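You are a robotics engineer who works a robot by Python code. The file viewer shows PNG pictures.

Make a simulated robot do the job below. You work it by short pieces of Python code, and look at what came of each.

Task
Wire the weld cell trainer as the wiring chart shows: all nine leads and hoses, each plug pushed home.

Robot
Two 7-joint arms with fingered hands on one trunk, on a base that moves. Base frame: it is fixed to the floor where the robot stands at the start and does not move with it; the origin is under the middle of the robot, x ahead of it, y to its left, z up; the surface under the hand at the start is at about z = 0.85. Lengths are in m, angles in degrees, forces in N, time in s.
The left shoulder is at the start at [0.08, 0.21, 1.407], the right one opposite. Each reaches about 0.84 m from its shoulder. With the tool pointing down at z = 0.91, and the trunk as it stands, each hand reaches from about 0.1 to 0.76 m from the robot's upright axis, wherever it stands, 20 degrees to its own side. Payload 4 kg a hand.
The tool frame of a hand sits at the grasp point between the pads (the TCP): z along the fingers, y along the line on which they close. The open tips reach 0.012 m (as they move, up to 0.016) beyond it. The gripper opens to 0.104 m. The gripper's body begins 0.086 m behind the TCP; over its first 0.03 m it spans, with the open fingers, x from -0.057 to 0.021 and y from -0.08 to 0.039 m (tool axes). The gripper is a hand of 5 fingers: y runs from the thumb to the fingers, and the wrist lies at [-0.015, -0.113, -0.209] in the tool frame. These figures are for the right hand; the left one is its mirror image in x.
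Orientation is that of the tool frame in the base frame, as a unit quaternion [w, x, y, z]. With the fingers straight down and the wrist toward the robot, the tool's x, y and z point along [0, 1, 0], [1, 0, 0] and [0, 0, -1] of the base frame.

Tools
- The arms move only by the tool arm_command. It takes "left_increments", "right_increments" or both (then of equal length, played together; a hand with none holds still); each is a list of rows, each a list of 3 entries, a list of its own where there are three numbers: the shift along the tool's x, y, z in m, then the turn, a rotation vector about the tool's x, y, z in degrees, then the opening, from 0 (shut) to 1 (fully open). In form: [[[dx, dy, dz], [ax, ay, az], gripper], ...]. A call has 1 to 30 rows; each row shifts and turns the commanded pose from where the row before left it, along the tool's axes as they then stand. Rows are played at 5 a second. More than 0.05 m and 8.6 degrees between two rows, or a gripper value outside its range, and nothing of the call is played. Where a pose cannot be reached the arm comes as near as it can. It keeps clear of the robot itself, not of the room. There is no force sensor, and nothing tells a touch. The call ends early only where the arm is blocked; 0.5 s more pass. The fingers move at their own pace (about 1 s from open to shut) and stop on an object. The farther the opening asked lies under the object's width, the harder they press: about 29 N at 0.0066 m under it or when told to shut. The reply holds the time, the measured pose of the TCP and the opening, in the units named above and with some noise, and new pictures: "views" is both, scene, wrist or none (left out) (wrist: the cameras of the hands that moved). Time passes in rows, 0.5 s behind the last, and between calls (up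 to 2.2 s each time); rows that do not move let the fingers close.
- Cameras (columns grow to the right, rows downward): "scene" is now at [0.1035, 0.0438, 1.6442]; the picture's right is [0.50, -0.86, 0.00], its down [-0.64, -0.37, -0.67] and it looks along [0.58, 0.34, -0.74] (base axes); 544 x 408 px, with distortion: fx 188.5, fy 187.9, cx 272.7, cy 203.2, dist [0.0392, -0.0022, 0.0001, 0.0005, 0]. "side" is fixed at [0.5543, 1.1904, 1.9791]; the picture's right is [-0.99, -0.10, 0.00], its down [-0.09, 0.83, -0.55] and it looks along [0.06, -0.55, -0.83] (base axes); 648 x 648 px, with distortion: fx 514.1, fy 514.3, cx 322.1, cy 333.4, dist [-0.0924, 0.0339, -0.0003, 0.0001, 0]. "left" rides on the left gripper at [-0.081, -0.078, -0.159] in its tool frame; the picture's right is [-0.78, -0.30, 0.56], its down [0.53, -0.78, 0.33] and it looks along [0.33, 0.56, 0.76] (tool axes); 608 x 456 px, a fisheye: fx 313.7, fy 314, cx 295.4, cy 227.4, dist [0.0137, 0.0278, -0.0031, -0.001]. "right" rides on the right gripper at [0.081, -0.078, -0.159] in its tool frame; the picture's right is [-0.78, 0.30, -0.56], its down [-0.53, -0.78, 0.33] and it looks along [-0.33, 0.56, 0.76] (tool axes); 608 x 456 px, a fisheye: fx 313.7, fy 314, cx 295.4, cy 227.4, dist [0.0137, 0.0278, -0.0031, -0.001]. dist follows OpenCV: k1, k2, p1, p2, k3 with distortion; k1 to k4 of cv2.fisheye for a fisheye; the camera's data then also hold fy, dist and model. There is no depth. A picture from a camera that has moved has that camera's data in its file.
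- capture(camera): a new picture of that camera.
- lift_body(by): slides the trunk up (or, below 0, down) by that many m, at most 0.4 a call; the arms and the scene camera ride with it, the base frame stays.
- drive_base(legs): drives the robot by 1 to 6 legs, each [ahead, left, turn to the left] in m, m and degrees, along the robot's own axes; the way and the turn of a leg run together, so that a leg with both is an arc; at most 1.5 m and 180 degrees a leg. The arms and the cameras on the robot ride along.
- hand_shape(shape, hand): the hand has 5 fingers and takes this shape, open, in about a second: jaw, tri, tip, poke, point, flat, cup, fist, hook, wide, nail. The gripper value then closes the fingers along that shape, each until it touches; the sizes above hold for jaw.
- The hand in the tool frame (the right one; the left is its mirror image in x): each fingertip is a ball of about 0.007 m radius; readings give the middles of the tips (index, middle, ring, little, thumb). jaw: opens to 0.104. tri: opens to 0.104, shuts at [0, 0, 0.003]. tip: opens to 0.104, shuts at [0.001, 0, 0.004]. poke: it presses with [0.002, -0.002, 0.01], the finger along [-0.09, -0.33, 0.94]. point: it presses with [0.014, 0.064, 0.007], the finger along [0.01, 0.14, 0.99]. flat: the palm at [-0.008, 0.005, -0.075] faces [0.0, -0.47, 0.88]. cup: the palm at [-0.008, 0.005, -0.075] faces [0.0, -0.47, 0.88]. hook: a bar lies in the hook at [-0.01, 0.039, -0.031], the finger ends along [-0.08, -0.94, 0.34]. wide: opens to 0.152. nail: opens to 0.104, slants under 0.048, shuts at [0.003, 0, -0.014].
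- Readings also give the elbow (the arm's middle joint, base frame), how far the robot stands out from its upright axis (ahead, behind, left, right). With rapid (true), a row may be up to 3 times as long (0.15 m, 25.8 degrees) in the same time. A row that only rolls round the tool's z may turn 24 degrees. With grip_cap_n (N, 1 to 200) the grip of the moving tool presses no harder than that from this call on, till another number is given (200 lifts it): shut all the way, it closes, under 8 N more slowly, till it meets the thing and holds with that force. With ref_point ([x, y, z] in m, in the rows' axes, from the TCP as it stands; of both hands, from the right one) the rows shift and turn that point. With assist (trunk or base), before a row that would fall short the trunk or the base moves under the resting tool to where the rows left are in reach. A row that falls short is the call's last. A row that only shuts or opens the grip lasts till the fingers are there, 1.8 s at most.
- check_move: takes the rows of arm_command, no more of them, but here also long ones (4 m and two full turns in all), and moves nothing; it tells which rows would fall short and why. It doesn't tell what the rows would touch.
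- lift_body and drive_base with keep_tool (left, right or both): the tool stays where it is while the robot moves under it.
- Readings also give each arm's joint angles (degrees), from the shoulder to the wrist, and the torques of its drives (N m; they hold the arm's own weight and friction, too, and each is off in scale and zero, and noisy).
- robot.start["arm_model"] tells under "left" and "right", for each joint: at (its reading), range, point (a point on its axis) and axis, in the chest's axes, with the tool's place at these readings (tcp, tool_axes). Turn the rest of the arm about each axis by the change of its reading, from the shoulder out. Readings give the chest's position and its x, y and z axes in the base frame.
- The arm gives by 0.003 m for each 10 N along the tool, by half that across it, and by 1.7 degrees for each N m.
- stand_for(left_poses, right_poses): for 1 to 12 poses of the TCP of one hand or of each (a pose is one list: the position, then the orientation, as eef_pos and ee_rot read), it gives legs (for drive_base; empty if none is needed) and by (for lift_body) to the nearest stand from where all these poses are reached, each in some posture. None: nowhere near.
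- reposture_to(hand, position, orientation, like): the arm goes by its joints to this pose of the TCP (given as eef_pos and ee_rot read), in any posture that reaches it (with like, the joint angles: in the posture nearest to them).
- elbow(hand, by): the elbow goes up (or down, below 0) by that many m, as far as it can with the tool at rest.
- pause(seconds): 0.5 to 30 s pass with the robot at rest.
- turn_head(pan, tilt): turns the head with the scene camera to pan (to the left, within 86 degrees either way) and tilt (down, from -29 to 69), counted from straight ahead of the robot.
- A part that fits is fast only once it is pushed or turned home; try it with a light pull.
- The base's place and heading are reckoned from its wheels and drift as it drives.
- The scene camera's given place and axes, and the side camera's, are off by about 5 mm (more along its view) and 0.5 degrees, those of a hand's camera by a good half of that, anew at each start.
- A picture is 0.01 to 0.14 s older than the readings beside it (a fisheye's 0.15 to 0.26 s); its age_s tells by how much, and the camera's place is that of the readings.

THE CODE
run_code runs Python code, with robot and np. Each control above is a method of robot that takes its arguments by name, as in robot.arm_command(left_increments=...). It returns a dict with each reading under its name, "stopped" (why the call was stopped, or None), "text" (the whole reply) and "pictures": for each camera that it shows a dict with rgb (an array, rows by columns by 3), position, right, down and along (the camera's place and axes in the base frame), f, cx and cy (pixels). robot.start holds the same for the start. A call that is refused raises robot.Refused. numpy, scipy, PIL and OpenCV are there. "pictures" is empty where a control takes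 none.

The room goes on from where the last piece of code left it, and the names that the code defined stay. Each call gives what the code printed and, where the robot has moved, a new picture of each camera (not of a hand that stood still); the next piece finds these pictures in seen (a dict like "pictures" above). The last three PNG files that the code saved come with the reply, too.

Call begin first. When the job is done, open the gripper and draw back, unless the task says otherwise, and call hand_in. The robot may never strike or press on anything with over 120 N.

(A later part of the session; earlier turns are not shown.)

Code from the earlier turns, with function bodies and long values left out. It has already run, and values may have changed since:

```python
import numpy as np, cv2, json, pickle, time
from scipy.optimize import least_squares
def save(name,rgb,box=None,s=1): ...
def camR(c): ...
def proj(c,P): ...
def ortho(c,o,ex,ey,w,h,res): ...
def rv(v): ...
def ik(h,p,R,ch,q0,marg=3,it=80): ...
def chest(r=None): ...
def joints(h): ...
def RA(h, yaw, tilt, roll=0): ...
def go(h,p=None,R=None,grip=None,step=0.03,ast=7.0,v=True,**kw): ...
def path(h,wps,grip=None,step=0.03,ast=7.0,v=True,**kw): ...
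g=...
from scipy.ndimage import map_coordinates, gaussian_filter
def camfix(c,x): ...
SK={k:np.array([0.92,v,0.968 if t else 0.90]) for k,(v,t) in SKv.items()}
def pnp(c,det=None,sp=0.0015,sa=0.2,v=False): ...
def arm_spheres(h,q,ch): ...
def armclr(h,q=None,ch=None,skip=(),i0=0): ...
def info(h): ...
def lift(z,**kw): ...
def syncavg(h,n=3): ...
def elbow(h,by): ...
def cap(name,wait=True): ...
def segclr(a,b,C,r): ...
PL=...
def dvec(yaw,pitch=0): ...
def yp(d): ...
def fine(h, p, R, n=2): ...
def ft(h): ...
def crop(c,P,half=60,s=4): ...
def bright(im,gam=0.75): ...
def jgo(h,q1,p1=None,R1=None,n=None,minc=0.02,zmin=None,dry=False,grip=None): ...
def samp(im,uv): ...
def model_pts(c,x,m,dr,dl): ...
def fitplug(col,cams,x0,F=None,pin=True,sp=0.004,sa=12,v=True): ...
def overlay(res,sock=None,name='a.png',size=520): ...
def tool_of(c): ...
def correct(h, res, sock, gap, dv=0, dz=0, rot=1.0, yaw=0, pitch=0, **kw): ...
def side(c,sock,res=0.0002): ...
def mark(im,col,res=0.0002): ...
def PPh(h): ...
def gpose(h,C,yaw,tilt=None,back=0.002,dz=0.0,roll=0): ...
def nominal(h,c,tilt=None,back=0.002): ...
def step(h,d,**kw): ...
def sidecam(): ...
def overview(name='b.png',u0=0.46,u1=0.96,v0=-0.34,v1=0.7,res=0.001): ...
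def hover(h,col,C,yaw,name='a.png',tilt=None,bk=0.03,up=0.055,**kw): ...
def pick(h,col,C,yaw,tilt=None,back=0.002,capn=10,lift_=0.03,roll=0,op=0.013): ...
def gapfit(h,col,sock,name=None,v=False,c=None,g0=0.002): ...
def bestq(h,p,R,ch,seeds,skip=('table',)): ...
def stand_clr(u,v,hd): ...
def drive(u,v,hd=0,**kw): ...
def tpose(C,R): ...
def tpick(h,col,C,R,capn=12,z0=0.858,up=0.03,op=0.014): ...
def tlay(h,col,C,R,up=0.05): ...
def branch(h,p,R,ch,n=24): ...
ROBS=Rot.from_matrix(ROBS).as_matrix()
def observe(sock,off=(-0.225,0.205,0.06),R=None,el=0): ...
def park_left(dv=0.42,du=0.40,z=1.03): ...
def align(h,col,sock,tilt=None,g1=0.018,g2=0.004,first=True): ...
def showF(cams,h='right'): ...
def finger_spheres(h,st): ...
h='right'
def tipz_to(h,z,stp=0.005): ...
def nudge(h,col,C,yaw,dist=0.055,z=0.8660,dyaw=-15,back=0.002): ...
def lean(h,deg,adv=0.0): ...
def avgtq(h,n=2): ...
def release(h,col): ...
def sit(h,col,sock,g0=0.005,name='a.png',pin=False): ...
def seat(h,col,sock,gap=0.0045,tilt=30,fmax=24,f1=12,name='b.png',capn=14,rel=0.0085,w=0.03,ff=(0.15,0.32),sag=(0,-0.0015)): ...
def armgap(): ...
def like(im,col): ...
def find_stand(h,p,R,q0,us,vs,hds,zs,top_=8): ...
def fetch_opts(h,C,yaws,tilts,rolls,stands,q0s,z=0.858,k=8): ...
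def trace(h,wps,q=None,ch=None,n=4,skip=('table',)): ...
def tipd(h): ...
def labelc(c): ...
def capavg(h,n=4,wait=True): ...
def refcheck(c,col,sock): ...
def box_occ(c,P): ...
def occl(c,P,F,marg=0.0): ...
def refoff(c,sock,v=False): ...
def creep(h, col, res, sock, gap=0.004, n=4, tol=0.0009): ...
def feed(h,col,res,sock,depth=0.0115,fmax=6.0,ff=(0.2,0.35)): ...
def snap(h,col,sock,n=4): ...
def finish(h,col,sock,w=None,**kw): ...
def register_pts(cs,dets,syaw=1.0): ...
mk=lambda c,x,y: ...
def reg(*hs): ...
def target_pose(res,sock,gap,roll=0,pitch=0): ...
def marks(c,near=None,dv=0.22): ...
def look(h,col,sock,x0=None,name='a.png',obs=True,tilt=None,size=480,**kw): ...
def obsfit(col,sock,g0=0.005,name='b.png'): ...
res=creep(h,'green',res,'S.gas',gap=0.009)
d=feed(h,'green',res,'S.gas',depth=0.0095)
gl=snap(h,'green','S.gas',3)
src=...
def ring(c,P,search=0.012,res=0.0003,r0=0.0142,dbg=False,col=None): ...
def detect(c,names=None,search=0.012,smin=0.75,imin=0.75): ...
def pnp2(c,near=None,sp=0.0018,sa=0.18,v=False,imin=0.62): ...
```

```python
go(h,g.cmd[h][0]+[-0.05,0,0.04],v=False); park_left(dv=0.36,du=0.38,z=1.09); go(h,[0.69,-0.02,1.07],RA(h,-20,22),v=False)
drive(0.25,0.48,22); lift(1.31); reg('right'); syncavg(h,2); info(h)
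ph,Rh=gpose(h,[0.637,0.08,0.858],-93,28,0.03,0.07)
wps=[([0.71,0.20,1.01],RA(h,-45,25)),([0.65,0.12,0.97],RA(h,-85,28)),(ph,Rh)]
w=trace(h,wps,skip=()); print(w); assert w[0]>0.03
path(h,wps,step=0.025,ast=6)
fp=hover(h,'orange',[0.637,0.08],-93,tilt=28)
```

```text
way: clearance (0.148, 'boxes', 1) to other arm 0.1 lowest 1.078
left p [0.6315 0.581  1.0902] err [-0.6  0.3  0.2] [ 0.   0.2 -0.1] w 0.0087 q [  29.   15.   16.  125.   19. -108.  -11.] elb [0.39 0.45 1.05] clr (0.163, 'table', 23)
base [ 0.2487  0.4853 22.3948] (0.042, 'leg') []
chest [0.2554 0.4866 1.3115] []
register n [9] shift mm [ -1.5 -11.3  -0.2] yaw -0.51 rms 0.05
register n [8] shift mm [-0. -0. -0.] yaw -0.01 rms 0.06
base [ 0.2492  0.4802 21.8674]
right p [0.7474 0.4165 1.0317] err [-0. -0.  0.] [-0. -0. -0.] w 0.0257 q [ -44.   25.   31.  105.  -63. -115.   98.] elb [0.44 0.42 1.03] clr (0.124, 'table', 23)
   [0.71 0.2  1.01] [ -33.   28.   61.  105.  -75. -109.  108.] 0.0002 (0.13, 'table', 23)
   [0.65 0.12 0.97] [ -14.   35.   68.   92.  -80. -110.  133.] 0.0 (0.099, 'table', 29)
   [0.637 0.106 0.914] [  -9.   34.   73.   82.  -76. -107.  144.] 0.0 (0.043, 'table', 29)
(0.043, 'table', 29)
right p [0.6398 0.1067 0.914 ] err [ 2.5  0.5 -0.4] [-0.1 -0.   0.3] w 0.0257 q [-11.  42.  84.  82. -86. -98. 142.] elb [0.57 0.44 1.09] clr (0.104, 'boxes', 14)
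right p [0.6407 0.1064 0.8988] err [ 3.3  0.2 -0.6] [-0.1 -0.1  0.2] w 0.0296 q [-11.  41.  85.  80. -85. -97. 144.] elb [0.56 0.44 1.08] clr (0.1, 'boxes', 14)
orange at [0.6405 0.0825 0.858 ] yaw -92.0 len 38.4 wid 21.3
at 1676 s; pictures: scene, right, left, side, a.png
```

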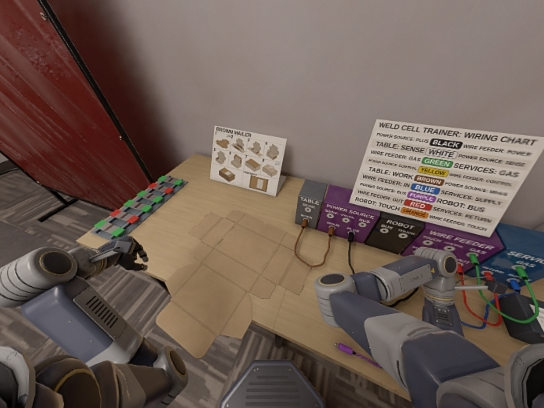

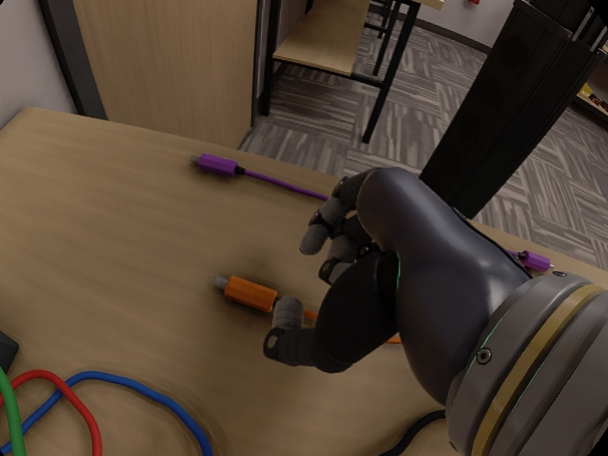

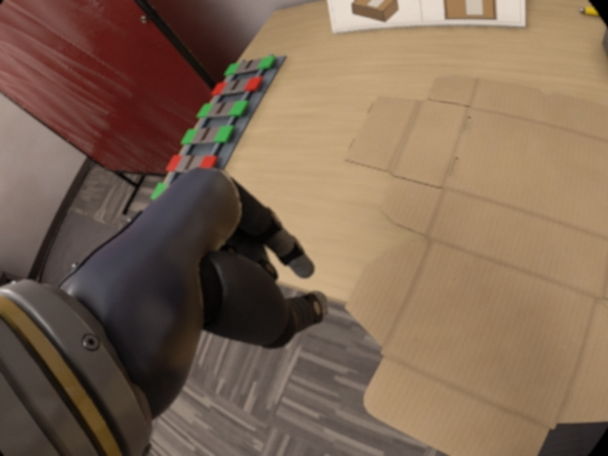

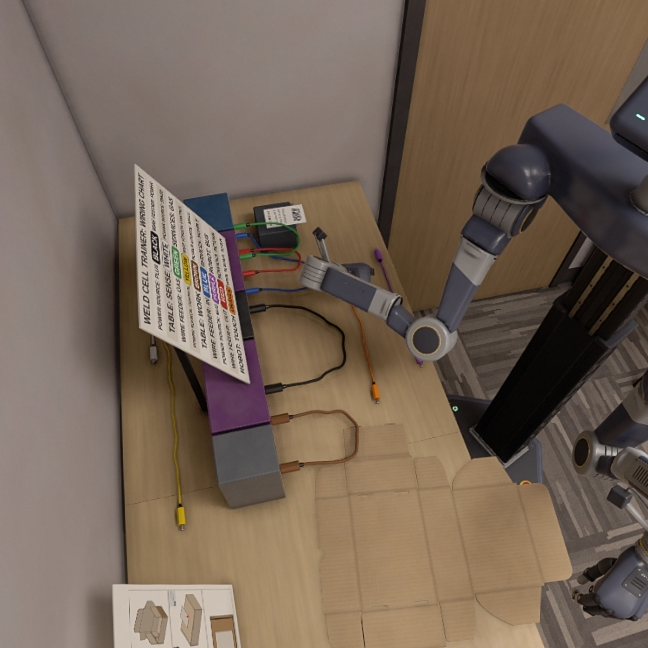

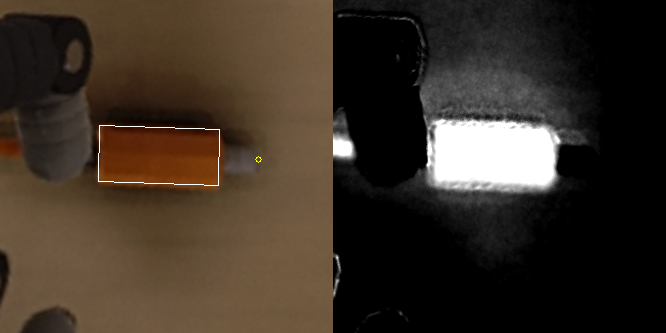

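```python
import inspect, glob
import re,ast
def src(name):
    fs=sorted(glob.glob('lib*.py'),key=lambda s:int(re.sub(r'\D','',s) or 1))
    out=None
    for f in fs:
        t=open(f).read()
        for n in ast.parse(t).body:
            if isinstance(n,ast.FunctionDef) and n.name==name: out=(f,ast.get_source_segment(t,n))
    return out
for n in 'pick hover findplug observe look correct creep feed obsfit finish release sit seat nominal gpose RA go path step nudge'.split():
    s=src(n); print('#',s[0] if s else None); print(s[1] if s else n)
```

```text
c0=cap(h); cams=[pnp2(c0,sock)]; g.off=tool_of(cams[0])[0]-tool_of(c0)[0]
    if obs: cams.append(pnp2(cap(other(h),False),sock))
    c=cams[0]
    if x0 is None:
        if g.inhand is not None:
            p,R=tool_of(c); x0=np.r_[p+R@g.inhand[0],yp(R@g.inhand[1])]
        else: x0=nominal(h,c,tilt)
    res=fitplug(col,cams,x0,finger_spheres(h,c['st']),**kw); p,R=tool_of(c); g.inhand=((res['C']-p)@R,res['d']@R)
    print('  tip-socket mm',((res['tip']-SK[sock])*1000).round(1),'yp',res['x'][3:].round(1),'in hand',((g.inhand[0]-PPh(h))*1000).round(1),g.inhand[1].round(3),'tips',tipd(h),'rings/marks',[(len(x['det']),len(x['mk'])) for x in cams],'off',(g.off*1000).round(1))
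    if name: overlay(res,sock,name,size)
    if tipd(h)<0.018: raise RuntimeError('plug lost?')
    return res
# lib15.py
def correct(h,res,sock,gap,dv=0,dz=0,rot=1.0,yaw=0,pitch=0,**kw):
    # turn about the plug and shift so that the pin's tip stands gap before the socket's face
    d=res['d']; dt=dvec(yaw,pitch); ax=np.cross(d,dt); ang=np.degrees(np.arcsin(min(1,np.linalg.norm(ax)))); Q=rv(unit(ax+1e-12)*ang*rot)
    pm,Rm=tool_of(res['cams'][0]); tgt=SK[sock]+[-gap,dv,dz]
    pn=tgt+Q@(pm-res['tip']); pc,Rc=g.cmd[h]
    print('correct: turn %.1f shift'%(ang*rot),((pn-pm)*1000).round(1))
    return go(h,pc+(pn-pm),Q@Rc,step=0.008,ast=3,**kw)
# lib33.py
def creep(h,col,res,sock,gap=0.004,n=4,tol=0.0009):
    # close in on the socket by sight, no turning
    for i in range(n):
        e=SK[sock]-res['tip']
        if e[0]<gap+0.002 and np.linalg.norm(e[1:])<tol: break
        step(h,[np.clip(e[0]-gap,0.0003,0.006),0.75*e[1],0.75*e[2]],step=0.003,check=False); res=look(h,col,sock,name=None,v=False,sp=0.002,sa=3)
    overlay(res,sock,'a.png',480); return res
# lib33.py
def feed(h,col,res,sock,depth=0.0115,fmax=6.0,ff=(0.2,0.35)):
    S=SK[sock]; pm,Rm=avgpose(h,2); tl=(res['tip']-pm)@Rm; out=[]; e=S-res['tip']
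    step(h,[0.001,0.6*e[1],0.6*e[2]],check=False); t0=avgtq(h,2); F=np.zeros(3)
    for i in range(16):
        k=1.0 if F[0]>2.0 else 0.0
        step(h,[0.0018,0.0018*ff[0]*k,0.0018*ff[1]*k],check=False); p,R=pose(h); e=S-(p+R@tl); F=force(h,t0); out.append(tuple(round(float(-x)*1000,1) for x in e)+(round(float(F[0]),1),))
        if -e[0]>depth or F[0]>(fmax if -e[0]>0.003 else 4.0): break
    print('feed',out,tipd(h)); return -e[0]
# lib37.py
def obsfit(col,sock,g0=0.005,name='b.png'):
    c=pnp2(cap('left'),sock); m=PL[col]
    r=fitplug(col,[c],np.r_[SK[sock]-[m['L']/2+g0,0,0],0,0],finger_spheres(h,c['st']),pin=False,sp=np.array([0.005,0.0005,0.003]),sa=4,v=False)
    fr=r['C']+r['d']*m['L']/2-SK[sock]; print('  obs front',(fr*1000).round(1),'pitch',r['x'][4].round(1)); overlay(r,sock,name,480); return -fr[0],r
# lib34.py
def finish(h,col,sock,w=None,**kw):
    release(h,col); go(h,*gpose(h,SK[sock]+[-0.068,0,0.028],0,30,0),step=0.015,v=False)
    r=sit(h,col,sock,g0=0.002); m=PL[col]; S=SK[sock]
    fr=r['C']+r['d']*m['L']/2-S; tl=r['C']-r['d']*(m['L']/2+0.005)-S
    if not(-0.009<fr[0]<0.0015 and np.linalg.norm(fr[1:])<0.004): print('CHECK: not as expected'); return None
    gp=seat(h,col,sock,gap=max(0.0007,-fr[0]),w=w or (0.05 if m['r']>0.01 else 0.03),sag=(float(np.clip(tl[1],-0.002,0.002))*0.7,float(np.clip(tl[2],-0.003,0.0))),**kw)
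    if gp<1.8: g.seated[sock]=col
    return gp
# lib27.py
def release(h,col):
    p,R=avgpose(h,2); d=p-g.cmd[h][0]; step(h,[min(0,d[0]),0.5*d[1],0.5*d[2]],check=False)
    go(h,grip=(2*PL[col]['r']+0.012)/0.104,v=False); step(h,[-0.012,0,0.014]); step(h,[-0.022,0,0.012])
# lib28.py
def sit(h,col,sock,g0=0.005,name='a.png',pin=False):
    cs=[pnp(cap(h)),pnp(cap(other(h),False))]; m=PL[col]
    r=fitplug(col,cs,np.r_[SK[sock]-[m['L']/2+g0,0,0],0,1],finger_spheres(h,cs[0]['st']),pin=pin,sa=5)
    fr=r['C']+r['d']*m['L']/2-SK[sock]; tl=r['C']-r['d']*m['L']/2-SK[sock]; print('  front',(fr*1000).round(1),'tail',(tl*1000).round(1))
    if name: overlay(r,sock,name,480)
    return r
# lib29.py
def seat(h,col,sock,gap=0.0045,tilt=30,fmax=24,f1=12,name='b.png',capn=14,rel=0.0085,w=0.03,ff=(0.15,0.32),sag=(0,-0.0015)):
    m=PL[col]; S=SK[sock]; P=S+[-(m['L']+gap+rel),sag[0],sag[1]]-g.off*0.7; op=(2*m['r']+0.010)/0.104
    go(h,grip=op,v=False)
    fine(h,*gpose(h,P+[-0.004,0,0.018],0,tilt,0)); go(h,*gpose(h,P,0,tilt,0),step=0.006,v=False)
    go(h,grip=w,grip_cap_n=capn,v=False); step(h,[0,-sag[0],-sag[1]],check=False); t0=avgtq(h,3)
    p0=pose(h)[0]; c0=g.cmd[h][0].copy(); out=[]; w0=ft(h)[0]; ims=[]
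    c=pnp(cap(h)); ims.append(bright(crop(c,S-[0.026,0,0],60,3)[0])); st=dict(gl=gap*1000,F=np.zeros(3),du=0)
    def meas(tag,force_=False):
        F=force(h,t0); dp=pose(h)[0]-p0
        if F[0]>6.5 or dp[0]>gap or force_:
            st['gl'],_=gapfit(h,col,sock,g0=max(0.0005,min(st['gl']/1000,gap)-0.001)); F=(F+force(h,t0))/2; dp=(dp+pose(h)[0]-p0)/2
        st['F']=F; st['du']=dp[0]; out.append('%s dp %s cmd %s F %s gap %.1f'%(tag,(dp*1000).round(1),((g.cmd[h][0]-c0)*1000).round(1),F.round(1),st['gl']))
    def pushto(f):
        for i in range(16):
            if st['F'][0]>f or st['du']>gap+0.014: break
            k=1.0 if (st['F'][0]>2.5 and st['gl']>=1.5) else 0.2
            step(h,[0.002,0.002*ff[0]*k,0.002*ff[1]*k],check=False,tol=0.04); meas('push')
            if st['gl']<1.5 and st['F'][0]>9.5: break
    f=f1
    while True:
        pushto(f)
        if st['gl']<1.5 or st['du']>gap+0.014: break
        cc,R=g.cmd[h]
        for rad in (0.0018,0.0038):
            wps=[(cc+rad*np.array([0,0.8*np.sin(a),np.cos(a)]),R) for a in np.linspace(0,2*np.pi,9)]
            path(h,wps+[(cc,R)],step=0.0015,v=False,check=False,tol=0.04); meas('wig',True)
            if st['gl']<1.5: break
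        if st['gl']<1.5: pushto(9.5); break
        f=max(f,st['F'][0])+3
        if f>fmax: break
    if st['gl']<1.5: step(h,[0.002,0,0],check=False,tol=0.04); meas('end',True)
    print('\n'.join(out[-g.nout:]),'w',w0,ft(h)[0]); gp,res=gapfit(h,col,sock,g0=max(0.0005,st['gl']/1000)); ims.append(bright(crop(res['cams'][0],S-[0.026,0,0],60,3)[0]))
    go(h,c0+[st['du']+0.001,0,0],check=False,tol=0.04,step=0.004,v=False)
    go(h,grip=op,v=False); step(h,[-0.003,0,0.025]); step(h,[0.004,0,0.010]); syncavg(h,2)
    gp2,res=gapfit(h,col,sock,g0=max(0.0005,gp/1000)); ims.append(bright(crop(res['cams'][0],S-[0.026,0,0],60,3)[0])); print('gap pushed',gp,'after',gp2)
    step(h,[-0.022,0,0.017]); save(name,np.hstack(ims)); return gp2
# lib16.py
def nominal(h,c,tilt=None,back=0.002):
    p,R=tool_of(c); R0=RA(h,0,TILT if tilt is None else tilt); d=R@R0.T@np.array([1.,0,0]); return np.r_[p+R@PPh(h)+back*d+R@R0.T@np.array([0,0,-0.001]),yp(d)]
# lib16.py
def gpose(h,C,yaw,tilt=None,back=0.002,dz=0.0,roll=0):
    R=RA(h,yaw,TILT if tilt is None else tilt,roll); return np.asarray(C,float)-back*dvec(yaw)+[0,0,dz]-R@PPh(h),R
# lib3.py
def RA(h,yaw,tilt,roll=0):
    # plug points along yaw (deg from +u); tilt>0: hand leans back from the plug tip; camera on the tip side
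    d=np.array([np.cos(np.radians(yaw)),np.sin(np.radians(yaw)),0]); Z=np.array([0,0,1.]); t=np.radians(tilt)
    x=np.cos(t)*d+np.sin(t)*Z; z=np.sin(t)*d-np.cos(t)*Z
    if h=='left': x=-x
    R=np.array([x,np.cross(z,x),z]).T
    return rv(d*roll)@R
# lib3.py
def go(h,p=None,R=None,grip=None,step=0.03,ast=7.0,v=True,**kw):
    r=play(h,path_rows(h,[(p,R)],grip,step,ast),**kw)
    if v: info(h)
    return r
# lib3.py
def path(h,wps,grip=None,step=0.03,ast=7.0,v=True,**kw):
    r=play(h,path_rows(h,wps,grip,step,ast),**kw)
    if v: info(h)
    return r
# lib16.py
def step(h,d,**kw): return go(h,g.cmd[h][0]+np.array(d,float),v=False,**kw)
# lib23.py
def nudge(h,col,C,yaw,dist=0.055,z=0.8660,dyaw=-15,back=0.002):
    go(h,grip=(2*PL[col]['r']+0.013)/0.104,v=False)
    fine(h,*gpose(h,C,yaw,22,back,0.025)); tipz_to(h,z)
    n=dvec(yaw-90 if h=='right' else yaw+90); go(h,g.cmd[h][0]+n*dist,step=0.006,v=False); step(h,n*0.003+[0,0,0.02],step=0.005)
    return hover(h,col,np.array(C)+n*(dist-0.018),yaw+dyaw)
at 1676 s; pictures: none, as the robot has not moved
```

```python
for n in 'pick hover findplug observe park_left play armgap fine tipz_to'.split():
    s=src(n); print('#',s[0] if s else None); print(s[1] if s else n)
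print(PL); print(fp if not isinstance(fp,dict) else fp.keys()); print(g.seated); info('right'); info('left'); print(joints('right'),joints('left'))
```

```text
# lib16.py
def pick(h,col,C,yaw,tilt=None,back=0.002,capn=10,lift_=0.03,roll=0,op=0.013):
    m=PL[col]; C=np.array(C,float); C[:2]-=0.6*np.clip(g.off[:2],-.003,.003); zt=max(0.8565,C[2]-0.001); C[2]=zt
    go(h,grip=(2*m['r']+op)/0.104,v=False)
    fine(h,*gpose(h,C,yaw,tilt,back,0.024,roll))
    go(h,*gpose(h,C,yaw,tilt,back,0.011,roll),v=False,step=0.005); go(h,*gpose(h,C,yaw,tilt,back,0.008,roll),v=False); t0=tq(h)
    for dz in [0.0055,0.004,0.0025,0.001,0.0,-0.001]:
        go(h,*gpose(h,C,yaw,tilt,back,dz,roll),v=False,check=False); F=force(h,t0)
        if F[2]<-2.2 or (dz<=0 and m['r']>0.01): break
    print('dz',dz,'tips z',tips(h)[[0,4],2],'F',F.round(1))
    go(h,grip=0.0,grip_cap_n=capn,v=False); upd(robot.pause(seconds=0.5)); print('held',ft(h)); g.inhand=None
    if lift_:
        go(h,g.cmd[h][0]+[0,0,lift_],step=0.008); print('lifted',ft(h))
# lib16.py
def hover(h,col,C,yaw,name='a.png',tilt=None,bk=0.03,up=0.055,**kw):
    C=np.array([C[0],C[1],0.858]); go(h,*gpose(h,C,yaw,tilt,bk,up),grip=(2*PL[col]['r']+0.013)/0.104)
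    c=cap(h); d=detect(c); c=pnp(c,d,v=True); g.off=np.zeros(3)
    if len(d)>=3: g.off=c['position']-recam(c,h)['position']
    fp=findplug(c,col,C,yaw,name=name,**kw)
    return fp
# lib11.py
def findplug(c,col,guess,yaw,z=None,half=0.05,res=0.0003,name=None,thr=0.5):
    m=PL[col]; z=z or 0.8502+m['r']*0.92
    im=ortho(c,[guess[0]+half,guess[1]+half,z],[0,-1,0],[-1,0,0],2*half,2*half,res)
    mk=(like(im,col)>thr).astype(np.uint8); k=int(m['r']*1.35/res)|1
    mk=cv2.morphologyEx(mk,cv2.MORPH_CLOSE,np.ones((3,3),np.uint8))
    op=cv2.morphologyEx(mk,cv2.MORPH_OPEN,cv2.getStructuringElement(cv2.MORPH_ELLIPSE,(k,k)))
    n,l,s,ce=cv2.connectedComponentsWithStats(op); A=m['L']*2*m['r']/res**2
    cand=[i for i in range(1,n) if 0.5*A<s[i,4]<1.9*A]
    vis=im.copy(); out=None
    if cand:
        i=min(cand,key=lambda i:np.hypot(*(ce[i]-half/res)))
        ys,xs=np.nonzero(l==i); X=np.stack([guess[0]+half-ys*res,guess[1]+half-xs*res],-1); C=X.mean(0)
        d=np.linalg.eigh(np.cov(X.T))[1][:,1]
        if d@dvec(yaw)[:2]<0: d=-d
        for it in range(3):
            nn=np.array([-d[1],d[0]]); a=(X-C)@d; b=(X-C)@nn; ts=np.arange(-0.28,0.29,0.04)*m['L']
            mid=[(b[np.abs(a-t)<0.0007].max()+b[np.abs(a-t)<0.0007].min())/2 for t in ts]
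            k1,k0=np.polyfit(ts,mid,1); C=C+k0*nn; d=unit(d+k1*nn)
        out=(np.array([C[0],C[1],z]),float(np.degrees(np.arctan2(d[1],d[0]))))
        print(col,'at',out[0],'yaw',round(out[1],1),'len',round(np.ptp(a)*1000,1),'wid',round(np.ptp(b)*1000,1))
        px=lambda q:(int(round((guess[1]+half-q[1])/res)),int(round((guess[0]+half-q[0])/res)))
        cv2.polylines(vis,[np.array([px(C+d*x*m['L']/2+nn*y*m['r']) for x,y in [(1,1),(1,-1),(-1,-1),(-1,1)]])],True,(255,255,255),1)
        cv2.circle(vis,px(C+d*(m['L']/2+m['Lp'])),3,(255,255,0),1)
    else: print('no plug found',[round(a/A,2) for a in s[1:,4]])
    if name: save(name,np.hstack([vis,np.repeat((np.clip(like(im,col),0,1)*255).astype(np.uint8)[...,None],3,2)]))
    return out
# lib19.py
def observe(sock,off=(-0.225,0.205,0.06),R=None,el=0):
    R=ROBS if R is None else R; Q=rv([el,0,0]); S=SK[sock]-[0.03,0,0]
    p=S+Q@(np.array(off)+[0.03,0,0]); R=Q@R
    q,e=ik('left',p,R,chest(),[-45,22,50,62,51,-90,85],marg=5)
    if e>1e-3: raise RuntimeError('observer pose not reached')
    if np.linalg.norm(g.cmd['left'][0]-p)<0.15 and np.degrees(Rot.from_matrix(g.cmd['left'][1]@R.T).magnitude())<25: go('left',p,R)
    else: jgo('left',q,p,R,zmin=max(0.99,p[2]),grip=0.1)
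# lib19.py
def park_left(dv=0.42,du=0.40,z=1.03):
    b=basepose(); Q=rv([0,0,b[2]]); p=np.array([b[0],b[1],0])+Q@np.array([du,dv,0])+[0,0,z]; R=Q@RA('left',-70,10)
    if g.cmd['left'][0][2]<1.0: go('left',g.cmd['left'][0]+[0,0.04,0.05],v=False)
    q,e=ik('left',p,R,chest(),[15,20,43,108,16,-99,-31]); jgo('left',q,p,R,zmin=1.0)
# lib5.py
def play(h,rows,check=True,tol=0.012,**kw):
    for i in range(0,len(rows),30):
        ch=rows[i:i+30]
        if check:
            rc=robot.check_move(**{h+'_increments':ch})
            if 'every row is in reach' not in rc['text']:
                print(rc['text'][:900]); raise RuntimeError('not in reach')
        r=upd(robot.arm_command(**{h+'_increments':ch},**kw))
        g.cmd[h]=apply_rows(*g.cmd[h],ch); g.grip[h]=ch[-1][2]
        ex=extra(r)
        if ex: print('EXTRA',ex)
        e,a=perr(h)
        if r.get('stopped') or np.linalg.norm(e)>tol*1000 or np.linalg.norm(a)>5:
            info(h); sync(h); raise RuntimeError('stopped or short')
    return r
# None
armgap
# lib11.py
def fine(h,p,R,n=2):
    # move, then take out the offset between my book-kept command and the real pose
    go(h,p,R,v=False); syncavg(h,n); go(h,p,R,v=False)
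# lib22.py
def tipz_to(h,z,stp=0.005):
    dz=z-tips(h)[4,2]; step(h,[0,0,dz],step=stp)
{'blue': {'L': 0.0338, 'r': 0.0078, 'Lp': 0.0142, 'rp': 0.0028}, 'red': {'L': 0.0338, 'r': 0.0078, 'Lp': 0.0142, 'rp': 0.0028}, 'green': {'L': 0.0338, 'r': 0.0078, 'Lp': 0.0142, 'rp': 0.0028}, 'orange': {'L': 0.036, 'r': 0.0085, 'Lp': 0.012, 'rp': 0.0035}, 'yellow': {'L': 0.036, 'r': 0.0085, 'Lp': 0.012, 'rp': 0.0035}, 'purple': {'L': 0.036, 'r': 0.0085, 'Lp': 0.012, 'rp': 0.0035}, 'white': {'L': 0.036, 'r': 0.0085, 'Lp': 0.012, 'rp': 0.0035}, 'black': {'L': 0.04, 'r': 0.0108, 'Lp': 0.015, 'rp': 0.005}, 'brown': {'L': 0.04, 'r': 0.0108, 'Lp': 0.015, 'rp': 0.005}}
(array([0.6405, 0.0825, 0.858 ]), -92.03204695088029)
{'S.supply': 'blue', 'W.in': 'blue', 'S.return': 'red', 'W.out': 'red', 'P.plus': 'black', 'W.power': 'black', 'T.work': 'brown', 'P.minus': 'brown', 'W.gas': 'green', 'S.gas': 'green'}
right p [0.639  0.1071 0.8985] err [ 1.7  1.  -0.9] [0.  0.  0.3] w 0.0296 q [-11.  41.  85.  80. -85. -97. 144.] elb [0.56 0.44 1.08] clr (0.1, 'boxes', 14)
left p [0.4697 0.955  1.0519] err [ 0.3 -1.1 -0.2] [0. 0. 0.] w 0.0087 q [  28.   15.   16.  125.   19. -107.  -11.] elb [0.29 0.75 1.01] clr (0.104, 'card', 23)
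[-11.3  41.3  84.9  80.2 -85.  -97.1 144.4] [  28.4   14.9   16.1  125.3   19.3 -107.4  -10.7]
at 1676 s; pictures: none, as the robot has not moved
```

```python
h='right'; col='orange'; sock='W.touch'
print(src('look')[1][:400]); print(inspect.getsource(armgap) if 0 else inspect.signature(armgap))
C=np.array([0.6402,0.0825,0.858]); yaw=-92.5
pick(h,col,C,yaw,tilt=28,back=0.005)
print(tipd(h)); c=cap(h); save('a.png',c['rgb'])
```

```text
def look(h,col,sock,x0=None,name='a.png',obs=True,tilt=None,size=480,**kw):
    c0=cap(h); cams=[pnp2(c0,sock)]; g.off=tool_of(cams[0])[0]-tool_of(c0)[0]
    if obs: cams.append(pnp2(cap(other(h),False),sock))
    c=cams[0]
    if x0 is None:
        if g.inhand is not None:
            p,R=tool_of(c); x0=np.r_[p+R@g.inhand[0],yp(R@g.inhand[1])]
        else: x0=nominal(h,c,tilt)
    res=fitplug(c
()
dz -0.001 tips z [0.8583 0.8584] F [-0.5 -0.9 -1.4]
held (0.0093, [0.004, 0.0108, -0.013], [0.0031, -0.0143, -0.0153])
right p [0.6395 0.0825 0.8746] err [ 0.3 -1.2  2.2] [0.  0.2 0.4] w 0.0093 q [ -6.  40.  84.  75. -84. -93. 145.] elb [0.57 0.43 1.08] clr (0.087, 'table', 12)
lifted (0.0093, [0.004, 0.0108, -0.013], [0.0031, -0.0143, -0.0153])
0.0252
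at 1687 s; pictures: scene, right, side, a.png
```

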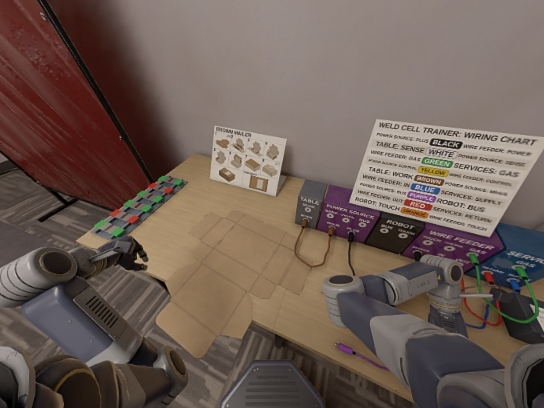

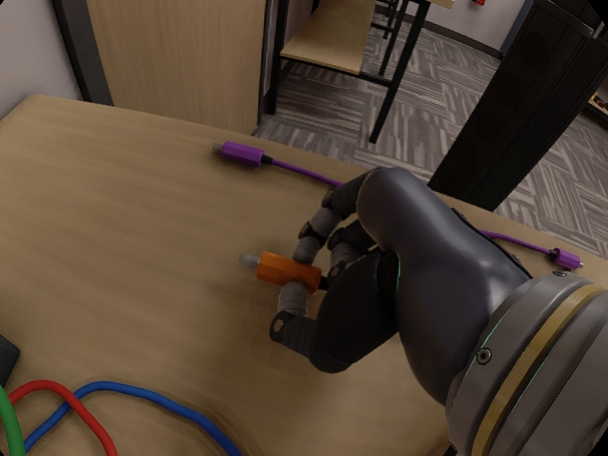

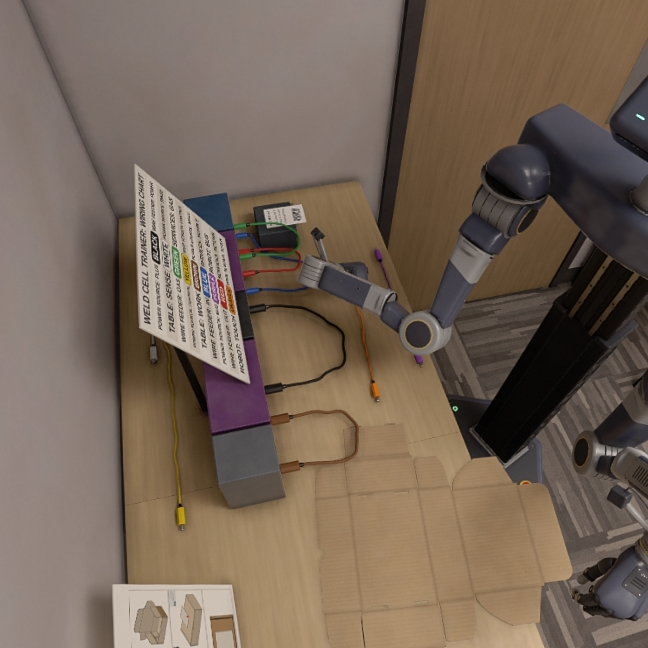

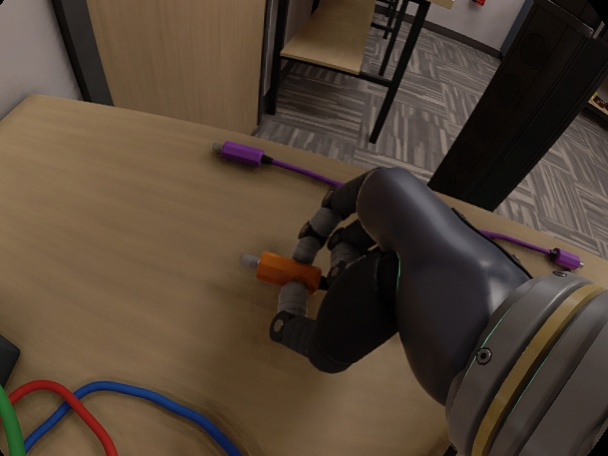

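```python
go(h,grip=0.0,grip_cap_n=14,v=False)
wps=[gpose(h,[0.65,0.10,0.93],-80,28,0),gpose(h,[0.68,0.13,0.975],-45,28,0),gpose(h,[0.72,0.15,0.985],0,28,0)]
trace(h,wps)
print(src('top')[1]); print(src('overview')[1]); print(src('trace')[1] if src('trace') else '')
```

```text
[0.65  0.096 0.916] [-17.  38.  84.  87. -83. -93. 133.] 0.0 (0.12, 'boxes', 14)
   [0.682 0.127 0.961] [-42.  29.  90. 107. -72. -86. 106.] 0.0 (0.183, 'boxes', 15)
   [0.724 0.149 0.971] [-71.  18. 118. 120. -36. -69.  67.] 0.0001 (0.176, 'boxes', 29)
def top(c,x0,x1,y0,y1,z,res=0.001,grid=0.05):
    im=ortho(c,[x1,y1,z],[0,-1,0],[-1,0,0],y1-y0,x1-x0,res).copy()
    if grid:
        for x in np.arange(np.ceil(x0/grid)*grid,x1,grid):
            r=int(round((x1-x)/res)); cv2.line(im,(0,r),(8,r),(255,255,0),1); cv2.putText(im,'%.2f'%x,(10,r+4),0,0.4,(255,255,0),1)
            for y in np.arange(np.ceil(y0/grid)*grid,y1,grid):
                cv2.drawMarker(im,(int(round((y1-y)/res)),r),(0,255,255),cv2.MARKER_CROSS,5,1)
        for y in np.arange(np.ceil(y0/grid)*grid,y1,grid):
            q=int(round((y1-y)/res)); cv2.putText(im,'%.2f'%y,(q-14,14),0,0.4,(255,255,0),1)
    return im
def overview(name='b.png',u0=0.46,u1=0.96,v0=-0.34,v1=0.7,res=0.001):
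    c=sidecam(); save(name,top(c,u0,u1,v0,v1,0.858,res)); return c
at 1688 s; pictures: scene, side
```

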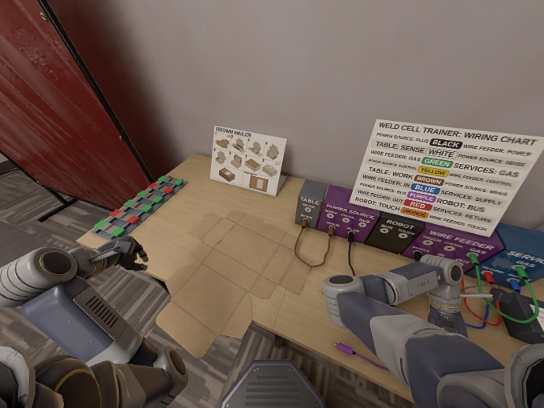

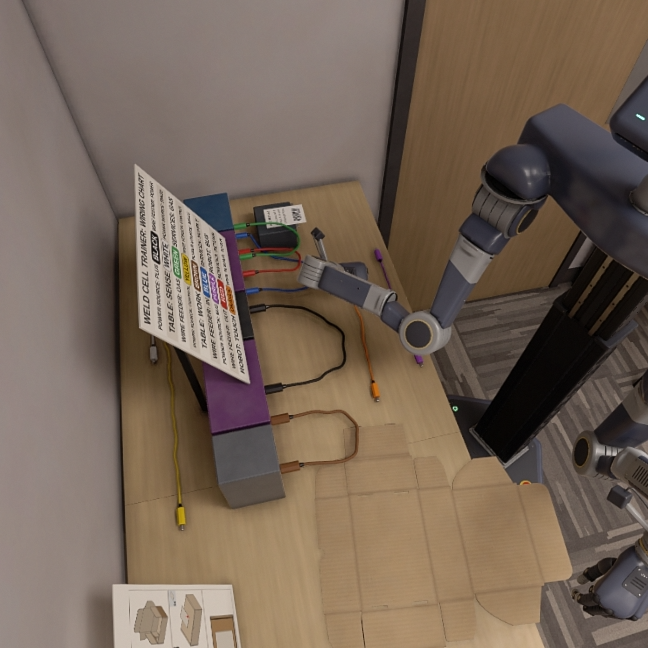

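```python
path(h,wps[:2],step=0.015,ast=5); print(tipd(h),armgap())
go(h,*wps[2],step=0.015,ast=5); print(tipd(h),armgap()); overview()
```

```text
right p [0.6824 0.1263 0.9636] err [ 0.4 -0.3  2.2] [ 0.2 -0.3  0.1] w 0.0086 q [-42.  29.  90. 108. -71. -86. 105.] elb [0.45 0.46 1.04] clr (0.138, 'table', 23)
0.0255 (0.209, (np.int64(22), np.int64(23)))
right p [0.7216 0.1469 0.973 ] err [-2.3 -2.1  1.6] [-0.1 -0.2  0.1] w 0.0087 q [-68.  20. 118. 120. -36. -68.  64.] elb [0.39 0.43 1.03] clr (0.143, 'table', 23)
0.0255 (0.21, (np.int64(22), np.int64(23)))
at 1693 s; pictures: scene, right, side, b.png
```

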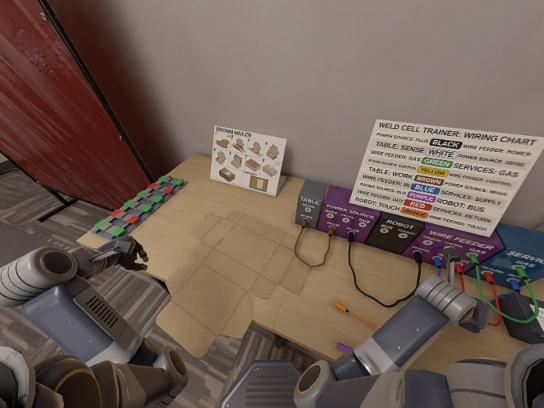

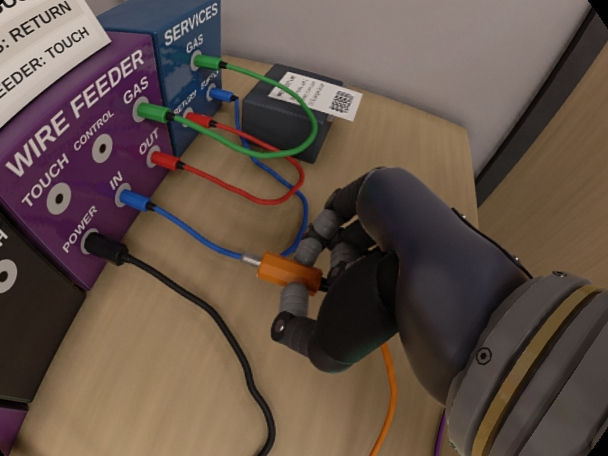

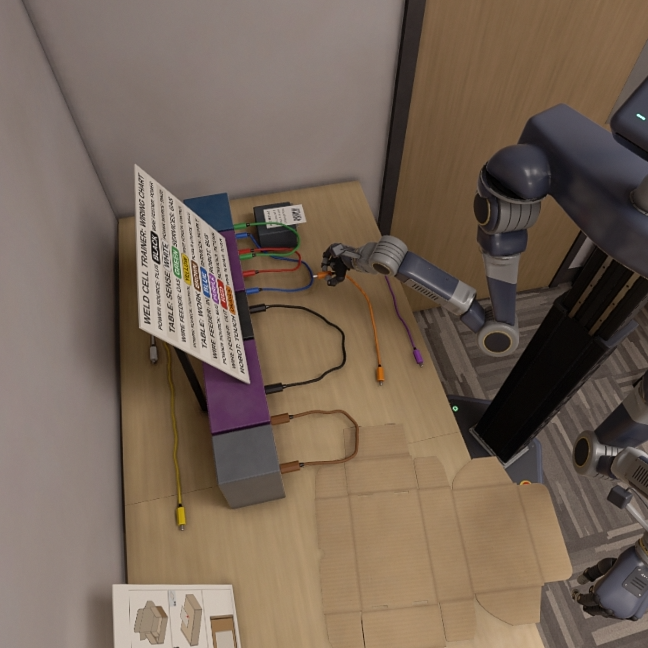

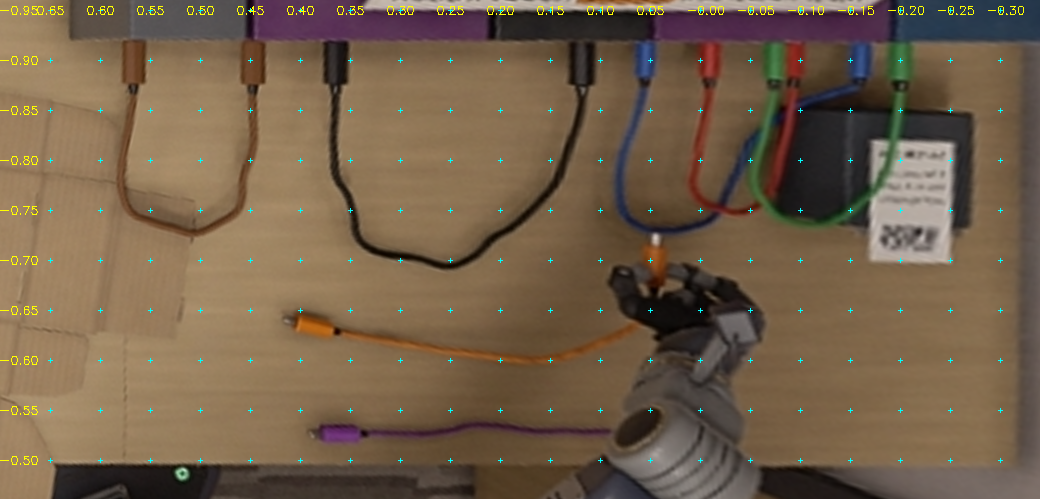

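```python
go(h,*gpose(h,SK[sock]+[-0.072,0,0.0],0,28,0),step=0.012); print(tipd(h),armgap(),armclr(h)); overview()
```

```text
right p [0.8498 0.1481 0.9581] err [-2.1 -0.9  3.7] [-0.1 -0.2  0.1] w 0.0085 q [-19.  29.  68.  95. -48. -64.  70.] elb [0.5  0.42 1.04] clr (0.104, 'boxes', 15)
0.0254 (0.263, (np.int64(22), np.int64(23))) (0.068, 'boxes', 0)
at 1696 s; pictures: scene, right, side, b.png
```

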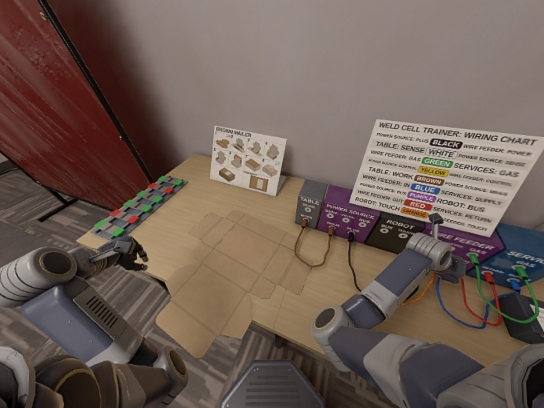

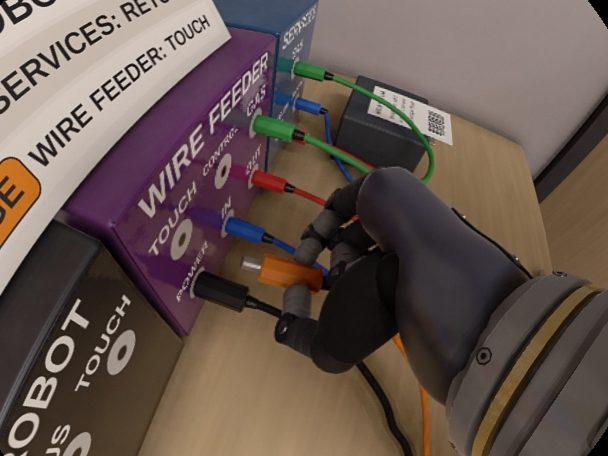

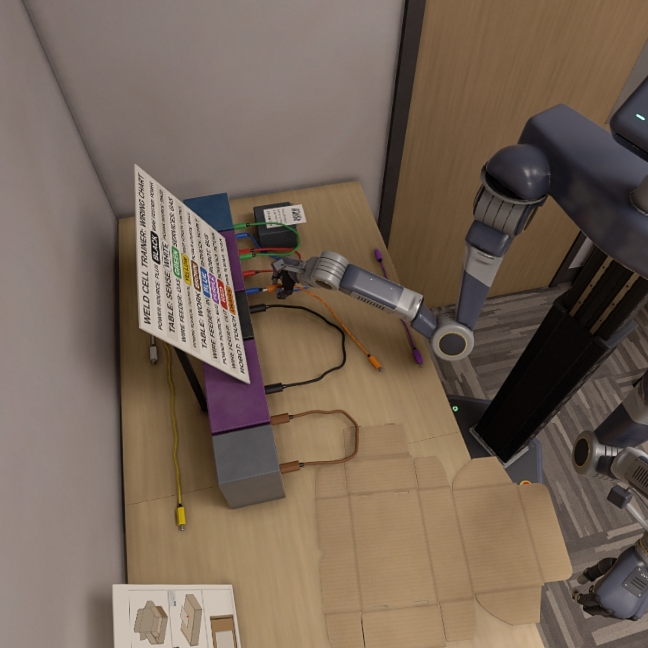

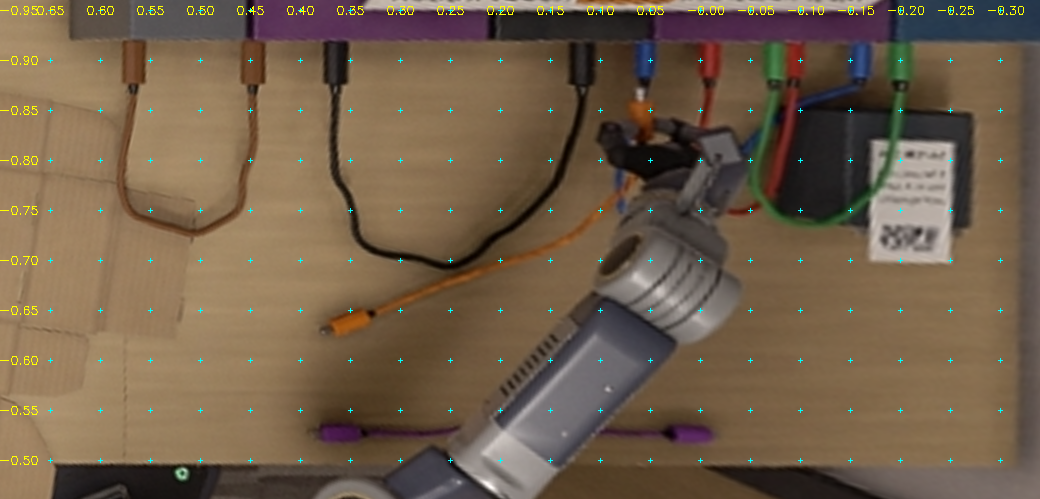

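```python
observe(sock,el=8); print(armgap())
g.inhand=None; c=pnp(cap(h)); res=look(h,col,sock,x0=nominal(h,c,20,0.005))
```

```text
way: clearance (0.106, 'card', 23) to other arm 0.0 lowest 1.056
Traceback (most recent call last):
  File "code205", line 1, in <module>
    observe(sock,el=8); print(armgap())
    ~~~~~~~^^^^^^^^^^^
RuntimeError: too close
at 1696 s; pictures: none, as the robot has not moved
```

```python
print(src('elbow')[1]); print(src('jgo')[1])
elbow(h,-0.04); info(h); print(tipd(h),armclr(h))
```

```text
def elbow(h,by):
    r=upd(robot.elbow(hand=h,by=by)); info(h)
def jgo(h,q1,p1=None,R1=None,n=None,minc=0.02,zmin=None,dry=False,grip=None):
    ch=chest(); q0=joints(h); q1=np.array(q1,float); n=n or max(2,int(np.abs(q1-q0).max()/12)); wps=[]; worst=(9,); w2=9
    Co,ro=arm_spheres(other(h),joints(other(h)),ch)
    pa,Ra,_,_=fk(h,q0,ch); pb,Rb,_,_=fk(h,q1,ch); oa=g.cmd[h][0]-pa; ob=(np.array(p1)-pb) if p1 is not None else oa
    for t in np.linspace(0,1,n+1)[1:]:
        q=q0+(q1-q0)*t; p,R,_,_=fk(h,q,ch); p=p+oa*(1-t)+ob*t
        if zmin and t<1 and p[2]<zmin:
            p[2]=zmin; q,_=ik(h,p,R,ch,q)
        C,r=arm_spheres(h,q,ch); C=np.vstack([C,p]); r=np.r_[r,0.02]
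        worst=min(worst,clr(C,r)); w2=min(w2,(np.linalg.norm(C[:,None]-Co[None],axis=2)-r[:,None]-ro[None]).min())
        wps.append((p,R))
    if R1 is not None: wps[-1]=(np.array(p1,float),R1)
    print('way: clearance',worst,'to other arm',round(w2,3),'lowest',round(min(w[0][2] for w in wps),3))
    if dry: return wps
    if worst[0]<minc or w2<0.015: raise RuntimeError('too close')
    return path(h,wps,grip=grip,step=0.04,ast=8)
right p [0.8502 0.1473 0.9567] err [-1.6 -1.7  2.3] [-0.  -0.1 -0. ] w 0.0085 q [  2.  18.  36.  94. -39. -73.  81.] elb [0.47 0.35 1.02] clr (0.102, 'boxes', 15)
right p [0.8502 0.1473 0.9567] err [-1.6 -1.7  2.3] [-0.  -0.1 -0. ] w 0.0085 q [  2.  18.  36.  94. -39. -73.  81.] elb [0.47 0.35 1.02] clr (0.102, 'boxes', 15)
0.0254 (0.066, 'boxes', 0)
at 1697 s; pictures: scene, side
```

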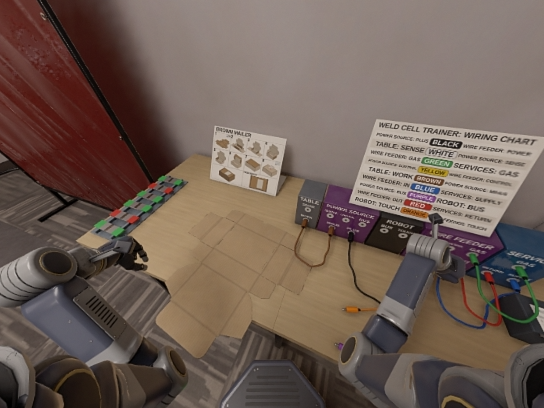

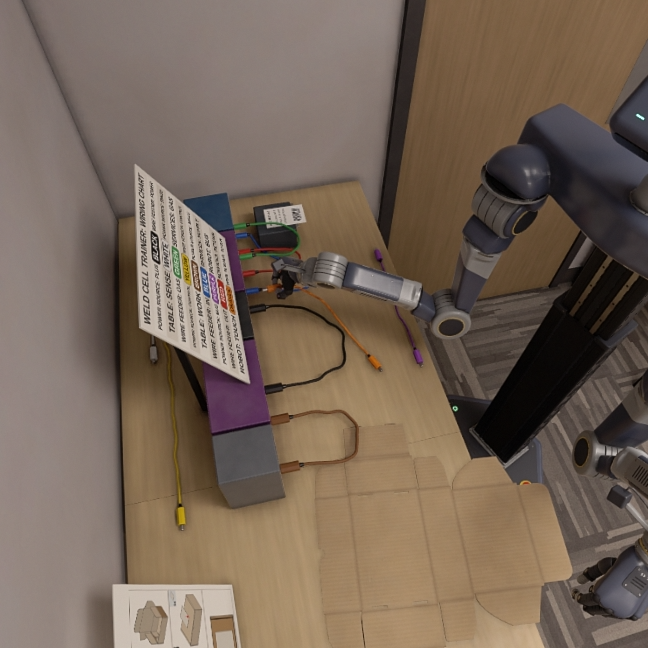

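```python
observe(sock,el=8); print(armgap())
g.inhand=None; c=pnp(cap(h)); res=look(h,col,sock,x0=nominal(h,c,20,0.005))
```

```text
way: clearance (0.104, 'card', 23) to other arm 0.011 lowest 1.056
Traceback (most recent call last):
  File "code207", line 1, in <module>
    observe(sock,el=8); print(armgap())
    ~~~~~~~^^^^^^^^^^^
RuntimeError: too close
at 1697 s; pictures: none, as the robot has not moved
```

```python
def obspose(sock,off=(-0.225,0.205,0.06),el=0):
    Q=rv([el,0,0]); S=SK[sock]-[0.03,0,0]
    return S+Q@(np.array(off)+[0.03,0,0]),Q@ROBS
p,R=obspose(sock,el=8); q,e=ik('left',p,R,chest(),[-45,22,50,62,51,-90,85],marg=5); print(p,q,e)
ch=chest(); Co,ro=arm_spheres('right',joints('right'),ch)
q0=joints('left')
for t in np.linspace(0,1,9):
    C,r=arm_spheres('left',q0+(q-q0)*t,ch); D=np.linalg.norm(C[:,None]-Co[None],axis=2)-r[:,None]-ro[None]; i,j=np.unravel_index(D.argmin(),D.shape); print(round(t,2),D.min().round(3),i,j,C[i].round(2),Co[j].round(2))
print(src('drive')[1]); print(src('reg')[1] if src('reg') else '')
```

```text
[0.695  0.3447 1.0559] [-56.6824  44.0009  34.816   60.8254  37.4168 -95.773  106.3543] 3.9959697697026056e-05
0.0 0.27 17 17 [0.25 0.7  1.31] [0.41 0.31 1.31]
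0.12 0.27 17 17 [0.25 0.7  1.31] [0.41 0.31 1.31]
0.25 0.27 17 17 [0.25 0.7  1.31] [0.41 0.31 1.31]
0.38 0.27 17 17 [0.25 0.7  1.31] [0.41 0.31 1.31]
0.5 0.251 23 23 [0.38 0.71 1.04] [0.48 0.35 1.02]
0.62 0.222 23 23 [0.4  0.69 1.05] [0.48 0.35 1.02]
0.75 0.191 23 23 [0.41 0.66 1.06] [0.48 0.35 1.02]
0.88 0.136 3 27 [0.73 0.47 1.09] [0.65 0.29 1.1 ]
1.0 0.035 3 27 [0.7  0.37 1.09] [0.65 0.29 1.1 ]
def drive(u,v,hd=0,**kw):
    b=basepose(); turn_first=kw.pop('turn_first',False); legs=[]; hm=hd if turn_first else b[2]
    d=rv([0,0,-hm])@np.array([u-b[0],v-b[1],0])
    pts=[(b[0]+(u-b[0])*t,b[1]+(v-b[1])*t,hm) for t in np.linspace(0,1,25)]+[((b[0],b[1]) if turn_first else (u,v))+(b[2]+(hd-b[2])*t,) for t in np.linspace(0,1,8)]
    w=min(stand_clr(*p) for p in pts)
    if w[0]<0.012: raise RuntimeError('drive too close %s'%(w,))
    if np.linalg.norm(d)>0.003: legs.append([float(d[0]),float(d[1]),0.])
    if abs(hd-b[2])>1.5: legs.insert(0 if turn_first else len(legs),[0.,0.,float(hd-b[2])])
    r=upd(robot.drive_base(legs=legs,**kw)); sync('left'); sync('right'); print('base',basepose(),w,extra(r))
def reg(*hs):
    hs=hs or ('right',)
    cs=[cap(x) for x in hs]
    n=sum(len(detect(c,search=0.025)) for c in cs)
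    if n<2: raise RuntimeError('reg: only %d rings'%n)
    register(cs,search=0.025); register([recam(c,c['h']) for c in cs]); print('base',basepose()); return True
at 1697 s; pictures: none, as the robot has not moved
```

```python
go(h,*gpose(h,SK[sock]+[-0.095,0,0.004],0,28,0),step=0.012)
drive(0.249,0.39,17,keep_tool='right'); reg(); info(h); print(tipd(h))
observe(sock,el=8); print(armgap())
go(h,*gpose(h,SK[sock]+[-0.070,0,0.0],0,28,0),step=0.012)
g.inhand=None; c=pnp(cap(h)); res=look(h,col,sock,x0=nominal(h,c,20,0.005))
```

```text
right p [0.8281 0.1471 0.9599] err [-0.7 -1.9  1.5] [-0.2 -0.3  0. ] w 0.0086 q [  1.  14.  36. 100. -37. -75.  80.] elb [0.45 0.35 1.01] clr (0.103, 'table', 23)
base [ 0.2524  0.3929 16.7674] (0.046, 'leg') []
register n [7] shift mm [-0.2  1.4  1.9] yaw 0.03 rms 0.12
register n [7] shift mm [-0.1  0.   0.1] yaw 0.0 rms 0.11
base [ 0.252   0.3939 16.8997]
right p [0.8269 0.1468 0.9609] err [ 0.1 -0.  -0.1] [0.1 0.1 0. ] w 0.0086 q [-13.  15.  26.  97. -45. -85.  96.] elb [0.44 0.25 1.02] clr (0.109, 'table', 23)
0.0254
way: clearance (0.104, 'card', 23) to other arm 0.035 lowest 1.056
left p [0.6952 0.3435 1.0551] err [ 0.2 -1.2 -0.9] [ 0.3 -0.2 -0.1] w 0.0087 q [ -33.   34.   16.   72.   53. -102.  110.] elb [0.41 0.57 1.05] clr (0.115, 'boxes', 15)
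(0.035, (np.int64(33), np.int64(14)))
right p [0.8542 0.1491 0.9562] err [0.4 0.1 1.8] [0.2 0.  0.2] w 0.0086 q [-11.  20.  26.  90. -47. -82.  97.] elb [0.46 0.26 1.02] clr (0.099, 'boxes', 15)
fit C [0.855  0.1521 0.9708] yaw 1.7 pitch 1.3 sd [0.  0.3 0.5] [1.3 2.2] n [(28, 5), (20, 0)] dr,dl [-0.5 -0.3 -0.2 -1.4] rms 0.8
  tip-socket mm [-35.1   2.9   3.5] yp [1.7 1.3] in hand [ 4.9 -2.4 -0. ] [ 0.893 -0.027  0.448] tips 0.0254 rings/marks [(7, 0), (4, 0)] off [ 0.1 -0.4 -1.3]
at 1709 s; pictures: scene, right, left, side, a.png
```

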